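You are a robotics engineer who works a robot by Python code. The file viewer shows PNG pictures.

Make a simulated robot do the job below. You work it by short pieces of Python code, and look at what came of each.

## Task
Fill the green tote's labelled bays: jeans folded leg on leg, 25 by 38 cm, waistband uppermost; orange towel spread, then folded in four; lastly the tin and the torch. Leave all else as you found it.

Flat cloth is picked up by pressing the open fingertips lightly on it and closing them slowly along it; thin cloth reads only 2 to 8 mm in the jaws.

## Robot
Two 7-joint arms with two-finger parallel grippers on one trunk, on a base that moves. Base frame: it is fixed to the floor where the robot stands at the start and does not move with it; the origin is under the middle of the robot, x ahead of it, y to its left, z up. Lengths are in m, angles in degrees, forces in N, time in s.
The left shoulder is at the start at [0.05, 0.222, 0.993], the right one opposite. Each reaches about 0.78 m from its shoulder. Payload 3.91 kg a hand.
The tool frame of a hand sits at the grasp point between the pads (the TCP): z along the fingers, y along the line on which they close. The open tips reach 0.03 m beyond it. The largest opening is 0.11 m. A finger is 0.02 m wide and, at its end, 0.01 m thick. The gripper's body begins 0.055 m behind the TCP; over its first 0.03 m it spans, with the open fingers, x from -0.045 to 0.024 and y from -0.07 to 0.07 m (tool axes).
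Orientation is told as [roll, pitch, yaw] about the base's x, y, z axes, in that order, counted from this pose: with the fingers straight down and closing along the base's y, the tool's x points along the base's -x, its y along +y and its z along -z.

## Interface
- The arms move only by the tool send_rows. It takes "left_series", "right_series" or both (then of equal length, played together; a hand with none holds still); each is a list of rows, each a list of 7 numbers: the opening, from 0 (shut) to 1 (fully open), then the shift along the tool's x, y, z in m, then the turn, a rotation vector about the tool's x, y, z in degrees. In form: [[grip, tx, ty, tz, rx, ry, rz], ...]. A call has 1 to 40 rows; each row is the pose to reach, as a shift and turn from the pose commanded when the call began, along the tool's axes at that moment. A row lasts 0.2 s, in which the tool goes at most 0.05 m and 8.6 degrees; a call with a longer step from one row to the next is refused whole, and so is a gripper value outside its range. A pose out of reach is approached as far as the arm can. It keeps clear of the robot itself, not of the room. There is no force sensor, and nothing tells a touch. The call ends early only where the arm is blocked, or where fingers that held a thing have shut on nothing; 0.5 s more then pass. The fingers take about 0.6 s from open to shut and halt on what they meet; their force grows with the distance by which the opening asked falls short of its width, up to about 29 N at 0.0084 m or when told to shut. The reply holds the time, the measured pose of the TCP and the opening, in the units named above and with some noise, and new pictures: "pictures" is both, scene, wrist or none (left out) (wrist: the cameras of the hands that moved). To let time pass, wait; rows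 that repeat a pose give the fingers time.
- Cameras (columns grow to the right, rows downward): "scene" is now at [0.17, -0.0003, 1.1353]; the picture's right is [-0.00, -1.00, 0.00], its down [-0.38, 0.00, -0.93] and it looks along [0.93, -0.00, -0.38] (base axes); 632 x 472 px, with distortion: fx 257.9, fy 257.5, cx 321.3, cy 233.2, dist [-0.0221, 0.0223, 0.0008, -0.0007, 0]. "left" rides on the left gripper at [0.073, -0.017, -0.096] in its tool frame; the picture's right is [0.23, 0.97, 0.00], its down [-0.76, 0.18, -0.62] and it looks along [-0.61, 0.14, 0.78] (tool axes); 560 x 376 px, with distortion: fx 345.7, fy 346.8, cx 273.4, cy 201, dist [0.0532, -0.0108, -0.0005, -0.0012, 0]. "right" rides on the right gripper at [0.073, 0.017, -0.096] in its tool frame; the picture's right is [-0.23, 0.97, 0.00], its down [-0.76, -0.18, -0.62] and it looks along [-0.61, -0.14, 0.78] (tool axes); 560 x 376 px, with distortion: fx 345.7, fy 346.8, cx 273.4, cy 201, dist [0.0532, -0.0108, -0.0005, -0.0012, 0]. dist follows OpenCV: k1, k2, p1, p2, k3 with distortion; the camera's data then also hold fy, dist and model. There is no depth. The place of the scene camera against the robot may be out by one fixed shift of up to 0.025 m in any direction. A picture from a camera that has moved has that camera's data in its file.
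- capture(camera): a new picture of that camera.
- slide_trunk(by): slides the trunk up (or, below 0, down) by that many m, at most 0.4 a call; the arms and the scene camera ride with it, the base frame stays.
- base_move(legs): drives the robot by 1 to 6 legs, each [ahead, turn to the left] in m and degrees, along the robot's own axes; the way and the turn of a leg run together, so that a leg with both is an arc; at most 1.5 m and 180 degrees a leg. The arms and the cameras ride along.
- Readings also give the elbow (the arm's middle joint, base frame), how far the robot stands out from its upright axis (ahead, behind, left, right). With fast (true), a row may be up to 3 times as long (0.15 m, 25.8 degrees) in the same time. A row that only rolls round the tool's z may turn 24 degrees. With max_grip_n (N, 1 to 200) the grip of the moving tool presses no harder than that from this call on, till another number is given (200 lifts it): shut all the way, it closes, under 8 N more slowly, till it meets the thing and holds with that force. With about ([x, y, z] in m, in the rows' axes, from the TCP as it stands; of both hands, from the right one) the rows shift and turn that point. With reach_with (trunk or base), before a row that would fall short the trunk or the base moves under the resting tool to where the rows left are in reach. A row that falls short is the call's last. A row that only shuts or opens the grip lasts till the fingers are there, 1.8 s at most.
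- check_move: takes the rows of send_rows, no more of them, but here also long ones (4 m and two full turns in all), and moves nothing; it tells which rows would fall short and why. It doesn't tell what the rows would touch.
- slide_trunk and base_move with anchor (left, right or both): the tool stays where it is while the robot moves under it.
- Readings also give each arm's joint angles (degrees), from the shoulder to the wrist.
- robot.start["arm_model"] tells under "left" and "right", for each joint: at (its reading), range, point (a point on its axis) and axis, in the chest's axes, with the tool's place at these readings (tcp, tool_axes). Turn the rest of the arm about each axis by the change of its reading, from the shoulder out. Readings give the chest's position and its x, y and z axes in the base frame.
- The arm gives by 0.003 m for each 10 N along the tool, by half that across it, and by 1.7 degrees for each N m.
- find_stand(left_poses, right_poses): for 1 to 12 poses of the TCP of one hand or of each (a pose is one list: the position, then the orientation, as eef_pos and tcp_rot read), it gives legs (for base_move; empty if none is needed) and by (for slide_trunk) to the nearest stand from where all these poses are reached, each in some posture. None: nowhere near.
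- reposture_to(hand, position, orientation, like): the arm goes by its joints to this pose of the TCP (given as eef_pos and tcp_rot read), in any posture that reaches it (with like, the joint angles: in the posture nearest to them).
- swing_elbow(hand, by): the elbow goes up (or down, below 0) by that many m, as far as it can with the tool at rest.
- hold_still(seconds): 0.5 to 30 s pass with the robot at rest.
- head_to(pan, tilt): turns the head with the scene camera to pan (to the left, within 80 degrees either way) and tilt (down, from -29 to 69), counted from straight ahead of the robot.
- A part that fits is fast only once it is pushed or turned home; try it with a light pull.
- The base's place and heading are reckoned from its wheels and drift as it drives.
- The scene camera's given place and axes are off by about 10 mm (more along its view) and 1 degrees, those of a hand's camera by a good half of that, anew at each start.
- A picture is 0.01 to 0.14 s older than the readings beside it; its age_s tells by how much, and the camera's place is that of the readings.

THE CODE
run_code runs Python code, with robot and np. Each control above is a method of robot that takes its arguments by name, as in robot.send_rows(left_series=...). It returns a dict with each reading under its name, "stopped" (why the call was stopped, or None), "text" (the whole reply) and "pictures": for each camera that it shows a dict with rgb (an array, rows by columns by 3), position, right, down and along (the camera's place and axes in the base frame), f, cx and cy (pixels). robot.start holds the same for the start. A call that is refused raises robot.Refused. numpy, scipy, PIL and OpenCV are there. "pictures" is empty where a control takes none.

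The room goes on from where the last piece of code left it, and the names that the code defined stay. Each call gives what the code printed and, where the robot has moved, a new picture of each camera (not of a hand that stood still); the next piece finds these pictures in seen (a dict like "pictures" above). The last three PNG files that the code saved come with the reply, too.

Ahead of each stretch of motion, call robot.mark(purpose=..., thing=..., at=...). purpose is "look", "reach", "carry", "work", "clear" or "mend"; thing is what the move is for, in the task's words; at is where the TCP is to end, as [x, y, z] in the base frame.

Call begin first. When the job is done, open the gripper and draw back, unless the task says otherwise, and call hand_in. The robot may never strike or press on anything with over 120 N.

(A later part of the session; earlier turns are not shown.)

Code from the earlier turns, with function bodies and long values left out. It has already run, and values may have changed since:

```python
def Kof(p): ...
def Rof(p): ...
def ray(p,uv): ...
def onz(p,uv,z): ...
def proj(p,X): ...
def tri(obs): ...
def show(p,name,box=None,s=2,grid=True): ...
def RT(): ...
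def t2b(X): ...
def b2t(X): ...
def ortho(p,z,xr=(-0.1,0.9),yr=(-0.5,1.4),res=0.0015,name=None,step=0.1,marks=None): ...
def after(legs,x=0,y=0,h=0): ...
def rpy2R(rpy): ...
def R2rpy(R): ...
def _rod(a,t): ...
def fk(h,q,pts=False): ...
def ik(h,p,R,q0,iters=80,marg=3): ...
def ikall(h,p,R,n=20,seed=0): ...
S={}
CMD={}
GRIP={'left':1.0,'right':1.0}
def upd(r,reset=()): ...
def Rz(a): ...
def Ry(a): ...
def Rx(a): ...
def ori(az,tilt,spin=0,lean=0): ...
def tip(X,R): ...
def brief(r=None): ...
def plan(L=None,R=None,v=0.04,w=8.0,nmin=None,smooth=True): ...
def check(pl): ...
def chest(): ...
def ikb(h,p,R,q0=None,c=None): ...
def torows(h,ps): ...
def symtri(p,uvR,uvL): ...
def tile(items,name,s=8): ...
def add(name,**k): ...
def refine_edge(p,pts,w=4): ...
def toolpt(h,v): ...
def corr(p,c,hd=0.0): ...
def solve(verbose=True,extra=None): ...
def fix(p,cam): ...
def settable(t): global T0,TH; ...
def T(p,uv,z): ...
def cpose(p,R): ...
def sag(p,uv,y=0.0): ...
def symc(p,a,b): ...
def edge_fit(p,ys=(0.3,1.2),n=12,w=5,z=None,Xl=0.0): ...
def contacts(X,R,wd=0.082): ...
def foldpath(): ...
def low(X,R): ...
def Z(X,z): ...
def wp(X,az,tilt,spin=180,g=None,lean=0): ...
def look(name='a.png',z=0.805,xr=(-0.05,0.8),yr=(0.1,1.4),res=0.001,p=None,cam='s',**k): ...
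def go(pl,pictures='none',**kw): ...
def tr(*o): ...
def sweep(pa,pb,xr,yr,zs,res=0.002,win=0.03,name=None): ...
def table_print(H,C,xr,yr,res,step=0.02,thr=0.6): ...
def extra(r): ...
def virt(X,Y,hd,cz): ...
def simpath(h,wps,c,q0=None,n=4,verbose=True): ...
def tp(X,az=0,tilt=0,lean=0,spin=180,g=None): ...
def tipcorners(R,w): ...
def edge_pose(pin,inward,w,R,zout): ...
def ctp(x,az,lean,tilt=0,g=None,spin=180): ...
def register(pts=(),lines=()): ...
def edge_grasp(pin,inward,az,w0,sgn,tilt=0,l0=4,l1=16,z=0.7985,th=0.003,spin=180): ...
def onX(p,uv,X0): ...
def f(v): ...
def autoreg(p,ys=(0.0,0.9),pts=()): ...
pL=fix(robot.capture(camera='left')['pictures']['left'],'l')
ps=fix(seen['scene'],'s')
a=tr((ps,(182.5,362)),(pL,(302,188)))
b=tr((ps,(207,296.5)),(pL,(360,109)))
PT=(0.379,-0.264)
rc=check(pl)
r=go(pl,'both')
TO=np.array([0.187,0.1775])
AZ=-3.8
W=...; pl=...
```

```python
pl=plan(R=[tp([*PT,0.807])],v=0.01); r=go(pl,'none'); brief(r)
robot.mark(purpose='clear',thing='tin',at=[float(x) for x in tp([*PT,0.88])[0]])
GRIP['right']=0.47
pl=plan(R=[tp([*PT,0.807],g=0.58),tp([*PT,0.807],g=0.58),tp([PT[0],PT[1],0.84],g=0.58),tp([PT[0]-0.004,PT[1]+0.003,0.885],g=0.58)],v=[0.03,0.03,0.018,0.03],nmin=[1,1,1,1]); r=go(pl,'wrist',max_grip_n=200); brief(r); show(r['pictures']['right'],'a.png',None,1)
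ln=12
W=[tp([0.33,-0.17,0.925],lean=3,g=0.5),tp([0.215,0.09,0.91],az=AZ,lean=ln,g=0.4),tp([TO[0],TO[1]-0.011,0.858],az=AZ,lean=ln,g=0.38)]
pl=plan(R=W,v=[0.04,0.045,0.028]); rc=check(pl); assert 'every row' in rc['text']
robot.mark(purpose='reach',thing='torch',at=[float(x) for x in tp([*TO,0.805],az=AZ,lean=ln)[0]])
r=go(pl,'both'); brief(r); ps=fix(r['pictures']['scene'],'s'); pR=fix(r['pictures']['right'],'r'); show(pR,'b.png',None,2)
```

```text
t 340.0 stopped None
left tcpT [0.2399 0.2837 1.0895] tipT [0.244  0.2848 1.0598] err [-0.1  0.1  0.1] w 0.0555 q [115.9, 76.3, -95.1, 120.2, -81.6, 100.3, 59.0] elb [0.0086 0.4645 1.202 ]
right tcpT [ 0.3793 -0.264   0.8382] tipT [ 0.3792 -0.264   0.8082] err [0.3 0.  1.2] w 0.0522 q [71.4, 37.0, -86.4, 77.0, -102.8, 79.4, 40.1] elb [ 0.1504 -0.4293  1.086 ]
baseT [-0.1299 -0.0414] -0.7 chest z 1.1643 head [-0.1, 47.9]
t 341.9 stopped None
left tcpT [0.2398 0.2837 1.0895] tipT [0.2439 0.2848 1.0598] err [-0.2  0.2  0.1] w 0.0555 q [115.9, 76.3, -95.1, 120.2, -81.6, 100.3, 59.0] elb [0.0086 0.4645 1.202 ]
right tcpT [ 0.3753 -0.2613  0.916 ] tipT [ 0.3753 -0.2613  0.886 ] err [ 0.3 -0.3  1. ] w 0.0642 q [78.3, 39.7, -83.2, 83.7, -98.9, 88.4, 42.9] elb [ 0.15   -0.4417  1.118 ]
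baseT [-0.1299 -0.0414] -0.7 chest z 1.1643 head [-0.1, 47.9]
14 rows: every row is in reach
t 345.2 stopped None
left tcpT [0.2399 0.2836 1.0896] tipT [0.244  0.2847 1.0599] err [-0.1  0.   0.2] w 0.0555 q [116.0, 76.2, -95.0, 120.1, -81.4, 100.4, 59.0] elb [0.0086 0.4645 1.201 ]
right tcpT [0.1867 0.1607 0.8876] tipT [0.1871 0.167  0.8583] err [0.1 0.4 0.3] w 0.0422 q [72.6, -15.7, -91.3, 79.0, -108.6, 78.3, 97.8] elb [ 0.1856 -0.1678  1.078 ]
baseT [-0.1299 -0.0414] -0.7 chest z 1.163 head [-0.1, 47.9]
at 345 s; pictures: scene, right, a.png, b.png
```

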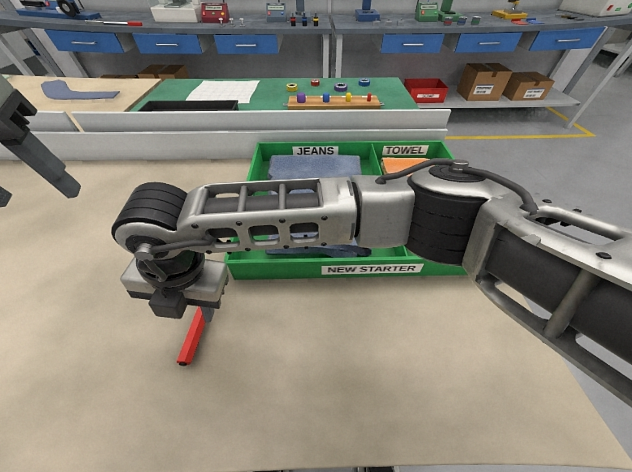

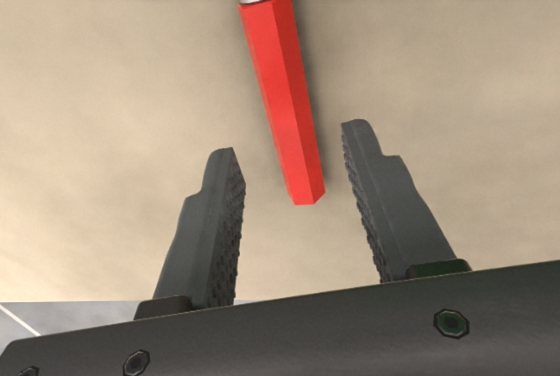

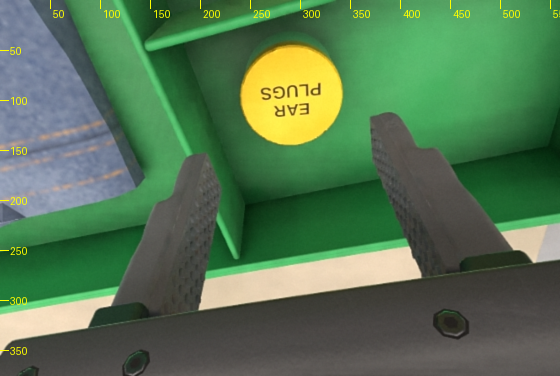

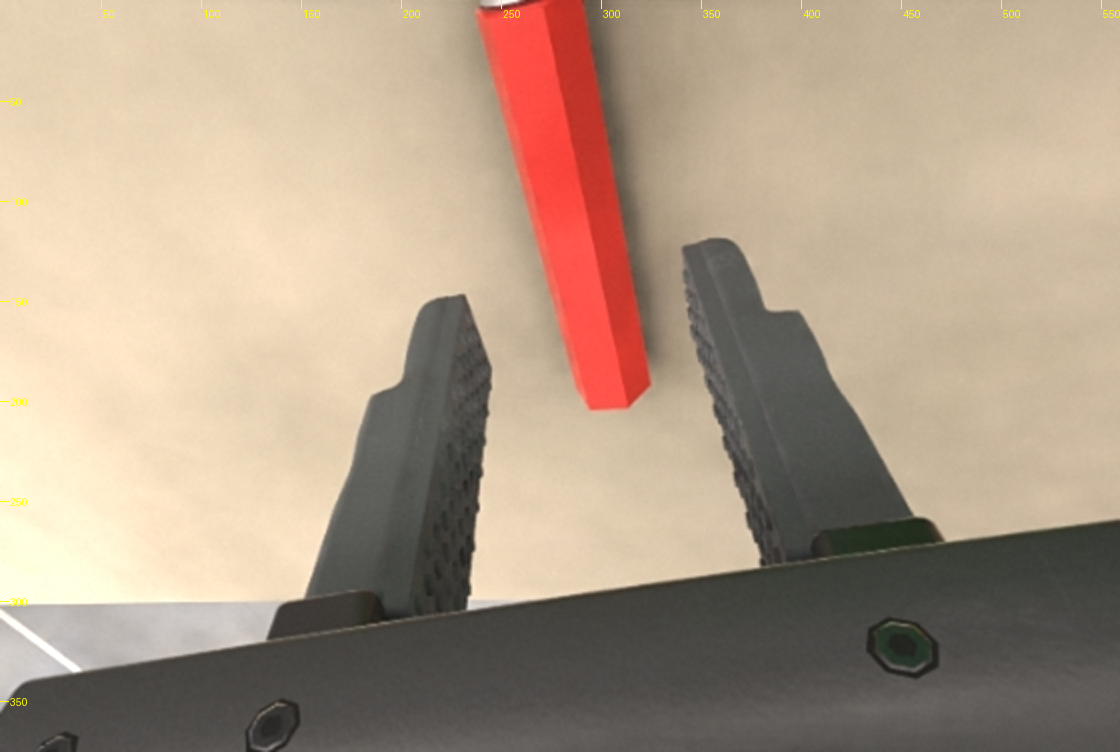

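```python
e=T(pR,[(303.5,203),(257,3)],0.8175); print(e)
cy=float(np.interp(0.187,e[:,0],e[:,1])); print(cy, np.degrees(np.arctan2(e[1,1]-e[0,1],e[1,0]-e[0,0])))
assert abs(cy-TO[1])<0.005
TO[1]=(cy+TO[1])/2+0.001
pl=plan(R=[tp([TO[0],TO[1]-0.004,0.825],az=AZ,lean=ln,g=0.36),tp([*TO,0.8055],az=AZ,lean=ln,g=0.33)],v=[0.02,0.012])
r=go(pl,'none'); brief(r)
pl=plan(R=[tp([*TO,0.8043],az=AZ,lean=ln,g=0.0)],nmin=1)
r=go(pl,'wrist',max_grip_n=15); brief(r)
```

```text
[[0.1283 0.1757 0.8175]
 [0.2381 0.1684 0.8175]]
0.17176015962837599 -3.799223791314633
Traceback (most recent call last):
  File "code120", line 3, in <module>
    assert abs(cy-TO[1])<0.005
           ^^^^^^^^^^^^^^^^^^^
AssertionError
at 345 s; pictures: none, as the robot has not moved
```

```python
p=np.array(S['right_eef_pos']);R=rpy2R(S['right_tcp_rot']);w=S['right_gripper_width']
for sy in(-1,1):
    print([np.round(proj(pR,p+R@np.array([sx*0.01,sy*w/2,0.03]))[0],1) for sx in(1,-1)])
for z in(0.8145,0.8175,0.82): print(z,T(pR,[(303.5,203),(257,3)],z).round(4).tolist())
```

```text
[array([220.9, 148.2]), array([235.4, 186.5])]
[array([322.1, 126.4]), array([328.9, 168.1])]
0.8145 [[0.1259, 0.1767, 0.8145], [0.2377, 0.1693, 0.8145]]
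0.8175 [[0.1283, 0.1757, 0.8175], [0.2381, 0.1684, 0.8175]]
0.82 [[0.1303, 0.1748, 0.82], [0.2384, 0.1676, 0.82]]
at 345 s; pictures: none, as the robot has not moved
```

```python
TO=np.array([0.187,0.1788])
pl=plan(R=[tp([TO[0],TO[1]-0.004,0.825],az=AZ,lean=ln,g=0.37),tp([*TO,0.8058],az=AZ,lean=ln,g=0.35)],v=[0.02,0.012])
r=go(pl,'none'); brief(r)
pl=plan(R=[tp([*TO,0.8045],az=AZ,lean=ln,g=0.0)],nmin=1)
r=go(pl,'wrist',max_grip_n=15); brief(r)
```

```text
t 346.4 stopped None
left tcpT [0.2398 0.2837 1.0895] tipT [0.2439 0.2848 1.0598] err [-0.2  0.2  0.1] w 0.0555 q [116.0, 76.2, -95.0, 120.1, -81.4, 100.4, 59.0] elb [0.0086 0.4645 1.201 ]
right tcpT [0.1871 0.1727 0.8358] tipT [0.1874 0.179  0.8065] err [0.5 0.1 0.7] w 0.0392 q [67.4, -18.6, -95.9, 71.3, -111.7, 72.7, 94.8] elb [ 0.1711 -0.1531  1.055 ]
baseT [-0.1299 -0.0414] -0.7 chest z 1.163 head [-0.1, 47.9]
t 347.3 stopped None
left tcpT [0.2398 0.2837 1.0895] tipT [0.2439 0.2848 1.0598] err [-0.2  0.2  0.1] w 0.0555 q [116.0, 76.2, -95.0, 120.1, -81.4, 100.4, 59.0] elb [0.0086 0.4645 1.201 ]
right tcpT [0.1871 0.1724 0.8347] tipT [0.1874 0.1786 0.8054] err [ 0.5 -0.2  0.9] w 0.0227 q [67.3, -18.5, -96.0, 71.2, -111.8, 72.6, 94.9] elb [ 0.1711 -0.1531  1.055 ]
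baseT [-0.1299 -0.0414] -0.7 chest z 1.163 head [-0.1, 47.9]
at 347 s; pictures: scene, right
```

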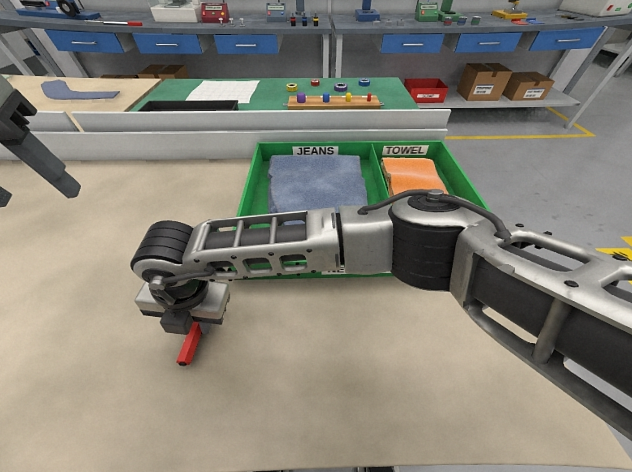

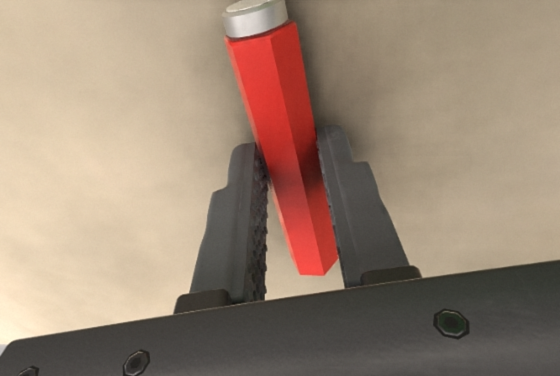

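```python
PT2=(0.353,-0.348)
W=[tp([0.188,0.165,0.855],az=AZ,lean=12),tp([0.23,0.02,0.905],az=-25,lean=10),tp([0.32,-0.27,0.91],az=-68,lean=6),tp([PT2[0]-0.003,PT2[1],0.872],az=-78,lean=5)]
print(simpath('right',[CMD['right']]+W,chest(),verbose=False)[0])
pl=plan(R=W,v=[0.02,0.038,0.042,0.025],w=8); rc=check(pl); assert 'every row' in rc['text']
robot.mark(purpose='carry',thing='torch',at=[float(x) for x in tp([*PT2,0.808],az=-78,lean=5)[0]])
r=go(pl,'both'); brief(r); ps=fix(r['pictures']['scene'],'s'); pR=fix(r['pictures']['right'],'r'); show(pR,'b.png',None,2); show(ps,'a.png',(370,140,540,290),6)
```

```text
0.00017989315489100877
20 rows: every row is in reach
t 351.8 stopped None
left tcpT [0.2398 0.2837 1.0895] tipT [0.2439 0.2848 1.0598] err [-0.2  0.2  0.1] w 0.0555 q [115.8, 76.4, -95.1, 120.3, -81.7, 100.1, 59.0] elb [0.0086 0.4645 1.203 ]
right tcpT [ 0.3471 -0.3494  0.9018] tipT [ 0.3497 -0.349   0.8719] err [-0.3 -0.9 -0.1] w 0.0226 q [71.5, 56.4, -78.5, 93.5, -102.5, 82.1, 113.5] elb [ 0.0853 -0.5031  1.112 ]
baseT [-0.1299 -0.0414] -0.7 chest z 1.1653 head [-0.1, 47.9]
at 352 s; pictures: scene, right, b.png, a.png
```

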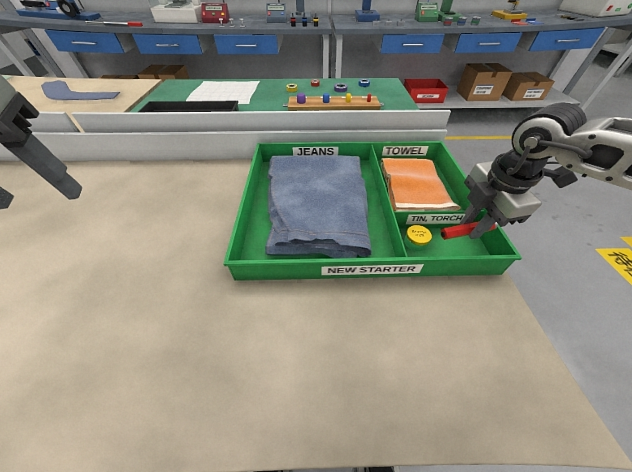

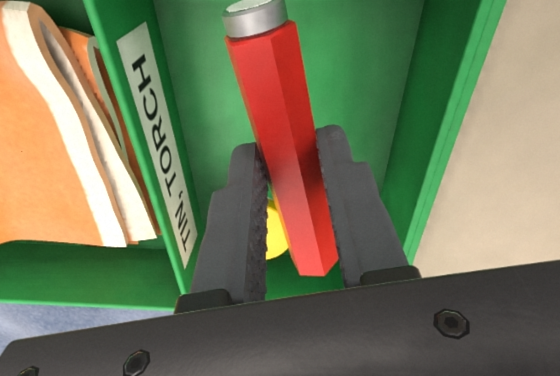

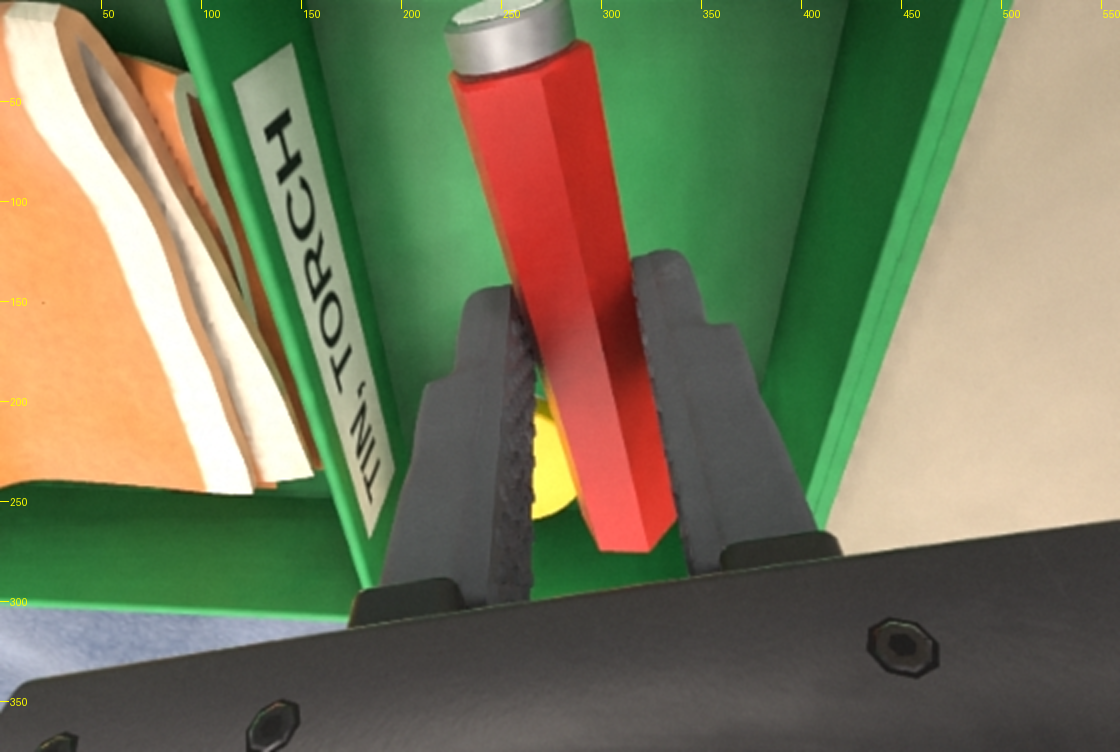

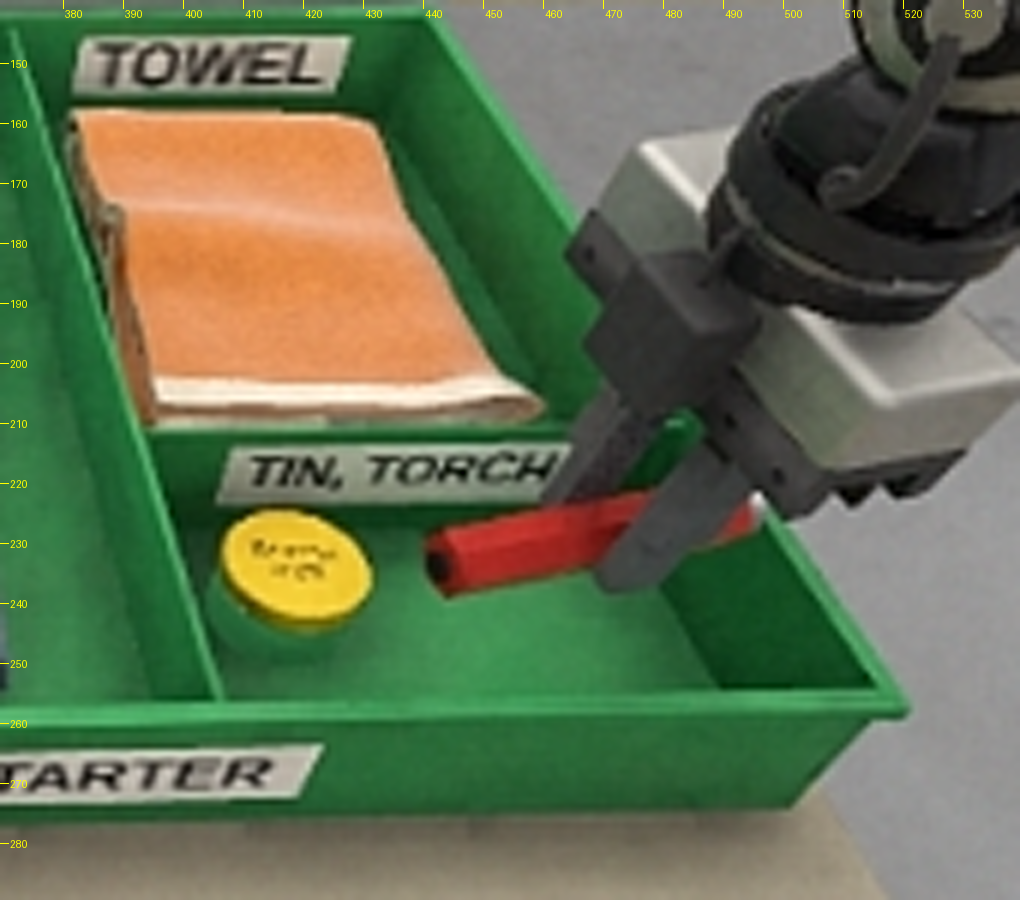

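```python
ends=T(ps,[(442,234),(496,224.5)],0.876); tinc=T(ps,[(419,233.3)],0.83)[0]; wall=T(ps,[(483,210),(514,254)],0.861)
print(ends,tinc,wall)
gap_wall=ends[1,1]-0.003-wall[:,1].mean(); gap_tin=np.linalg.norm(ends[0,:2]+[0.003+0.0117,0.002]-tinc[:2])-0.0275; print(gap_wall,gap_tin)
assert gap_wall>0.005 and gap_tin>0.002
pl=plan(R=[tp([*PT2,0.83],az=-78,lean=6),tp([*PT2,0.8082],az=-78,lean=7)],v=[0.02,0.008])
r=go(pl,'both'); brief(r)
```

```text
[[ 0.3386 -0.2878  0.876 ]
 [ 0.3622 -0.4094  0.876 ]] [ 0.3824 -0.2669  0.83  ] [[ 0.4222 -0.4166  0.861 ]
 [ 0.2967 -0.4205  0.861 ]]
0.006127278398018798 0.007160481911912885
t 353.2 stopped None
left tcpT [0.2397 0.2837 1.0896] tipT [0.2438 0.2849 1.0599] err [-0.3  0.2  0.2] w 0.0555 q [115.8, 76.4, -95.1, 120.2, -81.7, 100.1, 59.0] elb [0.0086 0.4645 1.203 ]
right tcpT [ 0.3495 -0.3482  0.8394] tipT [ 0.3531 -0.3475  0.8096] err [0.1 0.6 1.4] w 0.0226 q [64.7, 54.7, -80.4, 90.1, -107.5, 72.5, 113.3] elb [ 0.0838 -0.4975  1.088 ]
baseT [-0.1299 -0.0414] -0.7 chest z 1.1653 head [-0.1, 47.9]
at 353 s; pictures: scene, right
```

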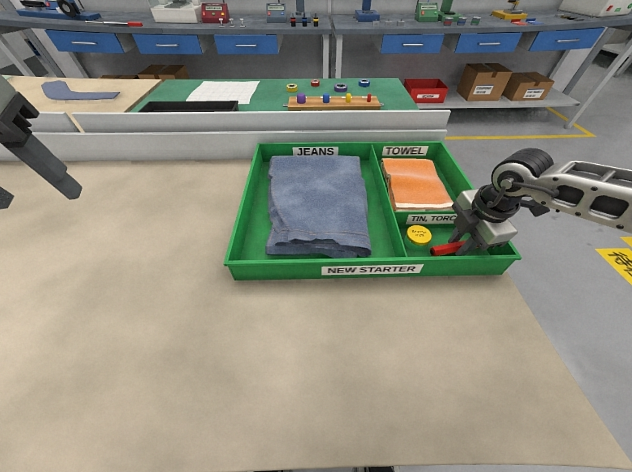

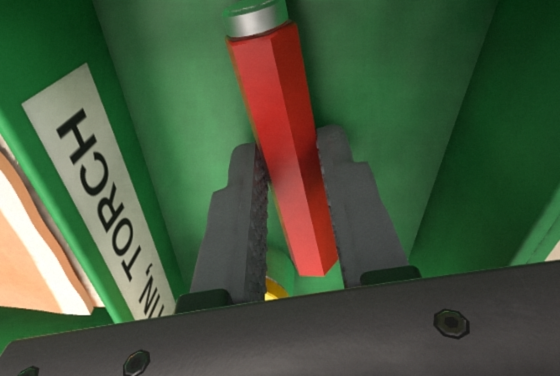

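```python
GRIP['right']=0.2
W=[tp([*PT2,0.8092],az=-78,lean=7,g=0.32),tp([*PT2,0.8095],az=-78,lean=7,g=0.32),tp([PT2[0]-0.001,PT2[1],0.84],az=-78,lean=6,g=0.32),tp([PT2[0]-0.005,PT2[1],0.90],az=-78,lean=5,g=0.34),tp([0.25,-0.35,1.03],az=-60,lean=5,g=1.0)]
pl=plan(R=W,v=[0.03,0.03,0.018,0.03,0.04],nmin=[1,1,1,1,1]); rc=check(pl); assert 'every row' in rc['text']
robot.mark(purpose='clear',thing='torch',at=[float(x) for x in W[-1][0]])
r=go(pl,'both',max_grip_n=200); brief(r); ps=fix(r['pictures']['scene'],'s'); pR=fix(r['pictures']['right'],'r'); show(pR,'b.png',None,2); show(ps,'a.png',(210,120,540,300),4)
ortho(ps,0.82,xr=(0.25,0.8),yr=(-0.48,0.2),res=0.0007,name='c.png',step=0.05)
```

```text
12 rows: every row is in reach
t 356.1 stopped None
left tcpT [0.2399 0.2837 1.0894] tipT [0.244  0.2848 1.0597] err [-0.1  0.1  0. ] w 0.0555 q [115.9, 76.3, -95.0, 120.1, -81.5, 100.3, 59.0] elb [0.0086 0.4645 1.202 ]
right tcpT [ 0.2469 -0.3508  1.0607] tipT [ 0.2493 -0.3496  1.0308] err [-0.9  0.5  0.8] w 0.1101 q [85.9, 71.3, -67.7, 116.9, -84.4, 102.1, 105.2] elb [ 0.0254 -0.5409  1.164 ]
baseT [-0.1299 -0.0414] -0.7 chest z 1.1639 head [-0.1, 47.9]
at 356 s; pictures: scene, right, b.png, a.png, c.png
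```

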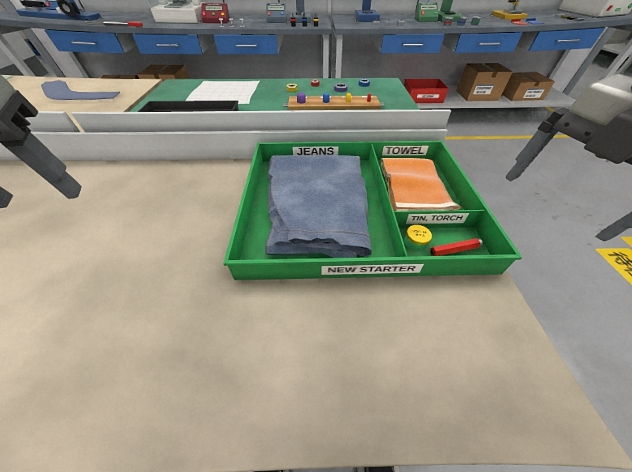

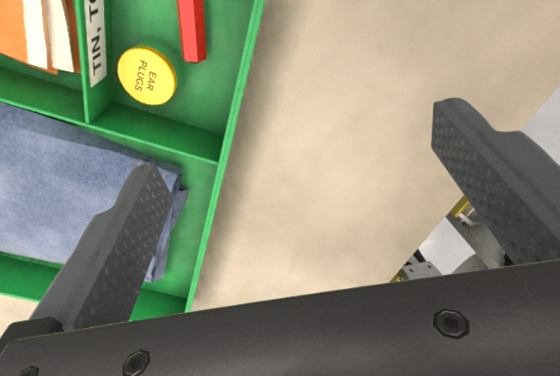

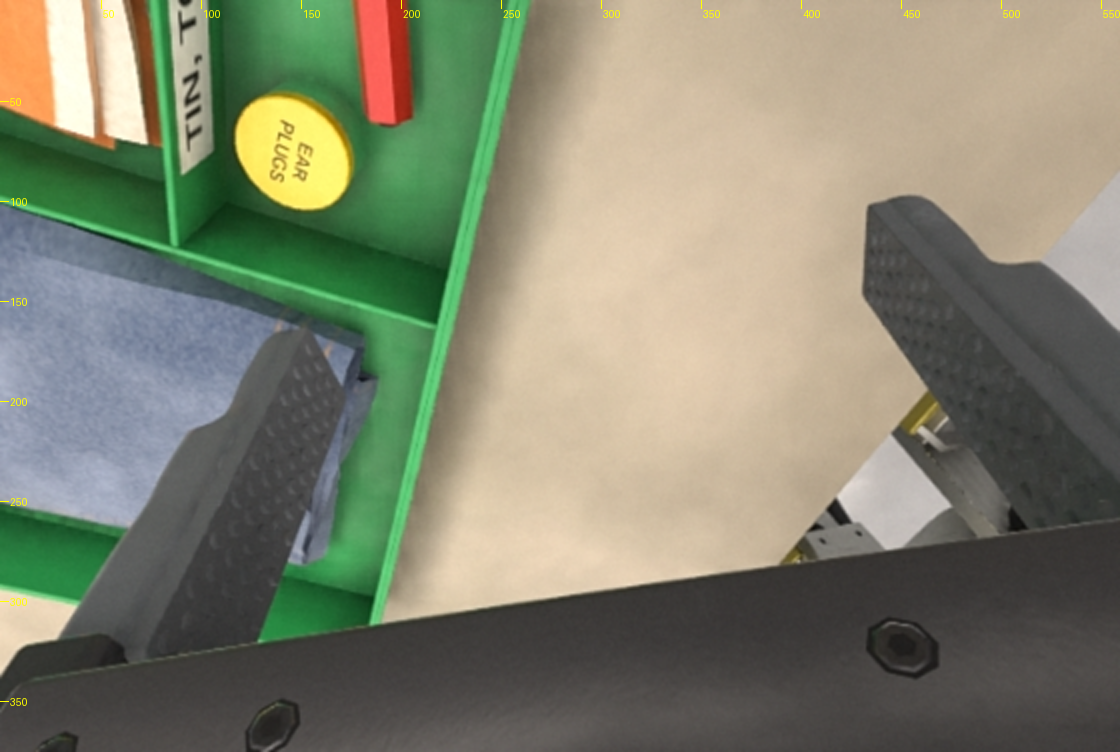

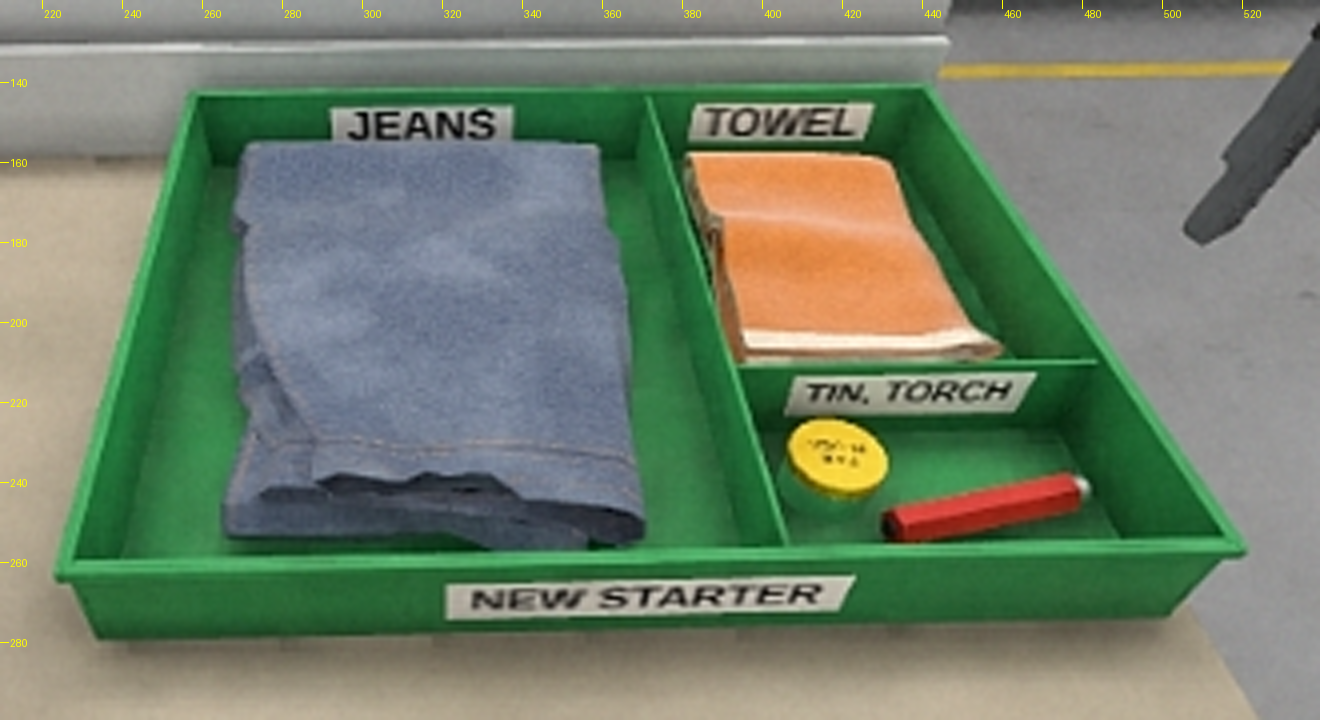

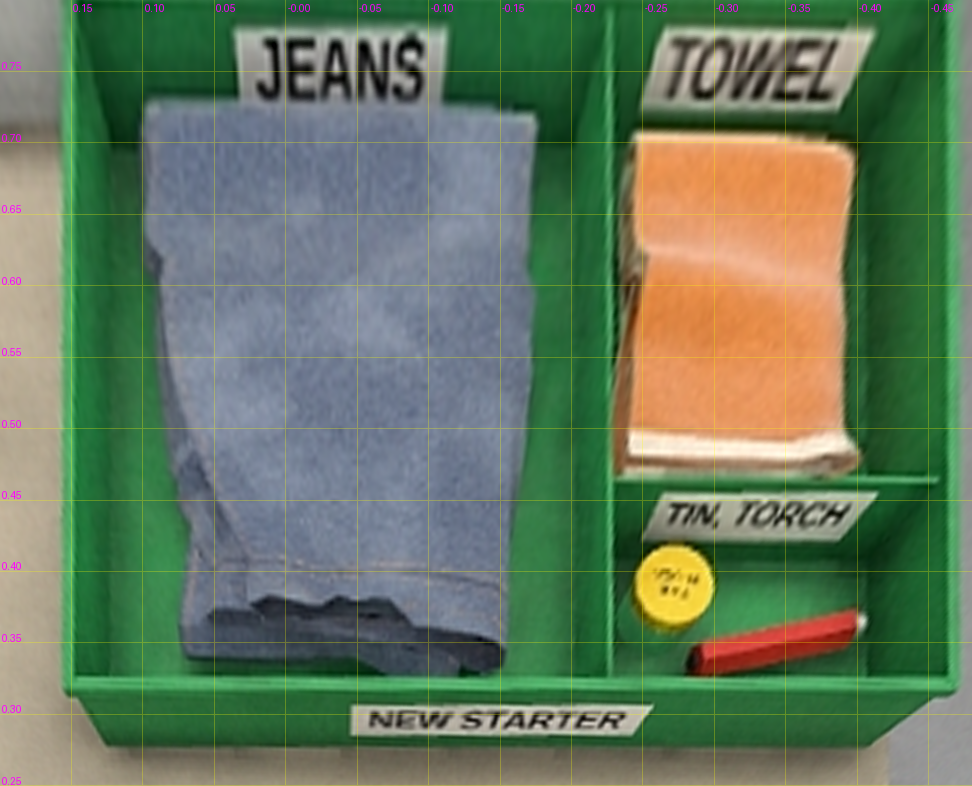

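Request:
hand_in()

```text
Handed in.
```

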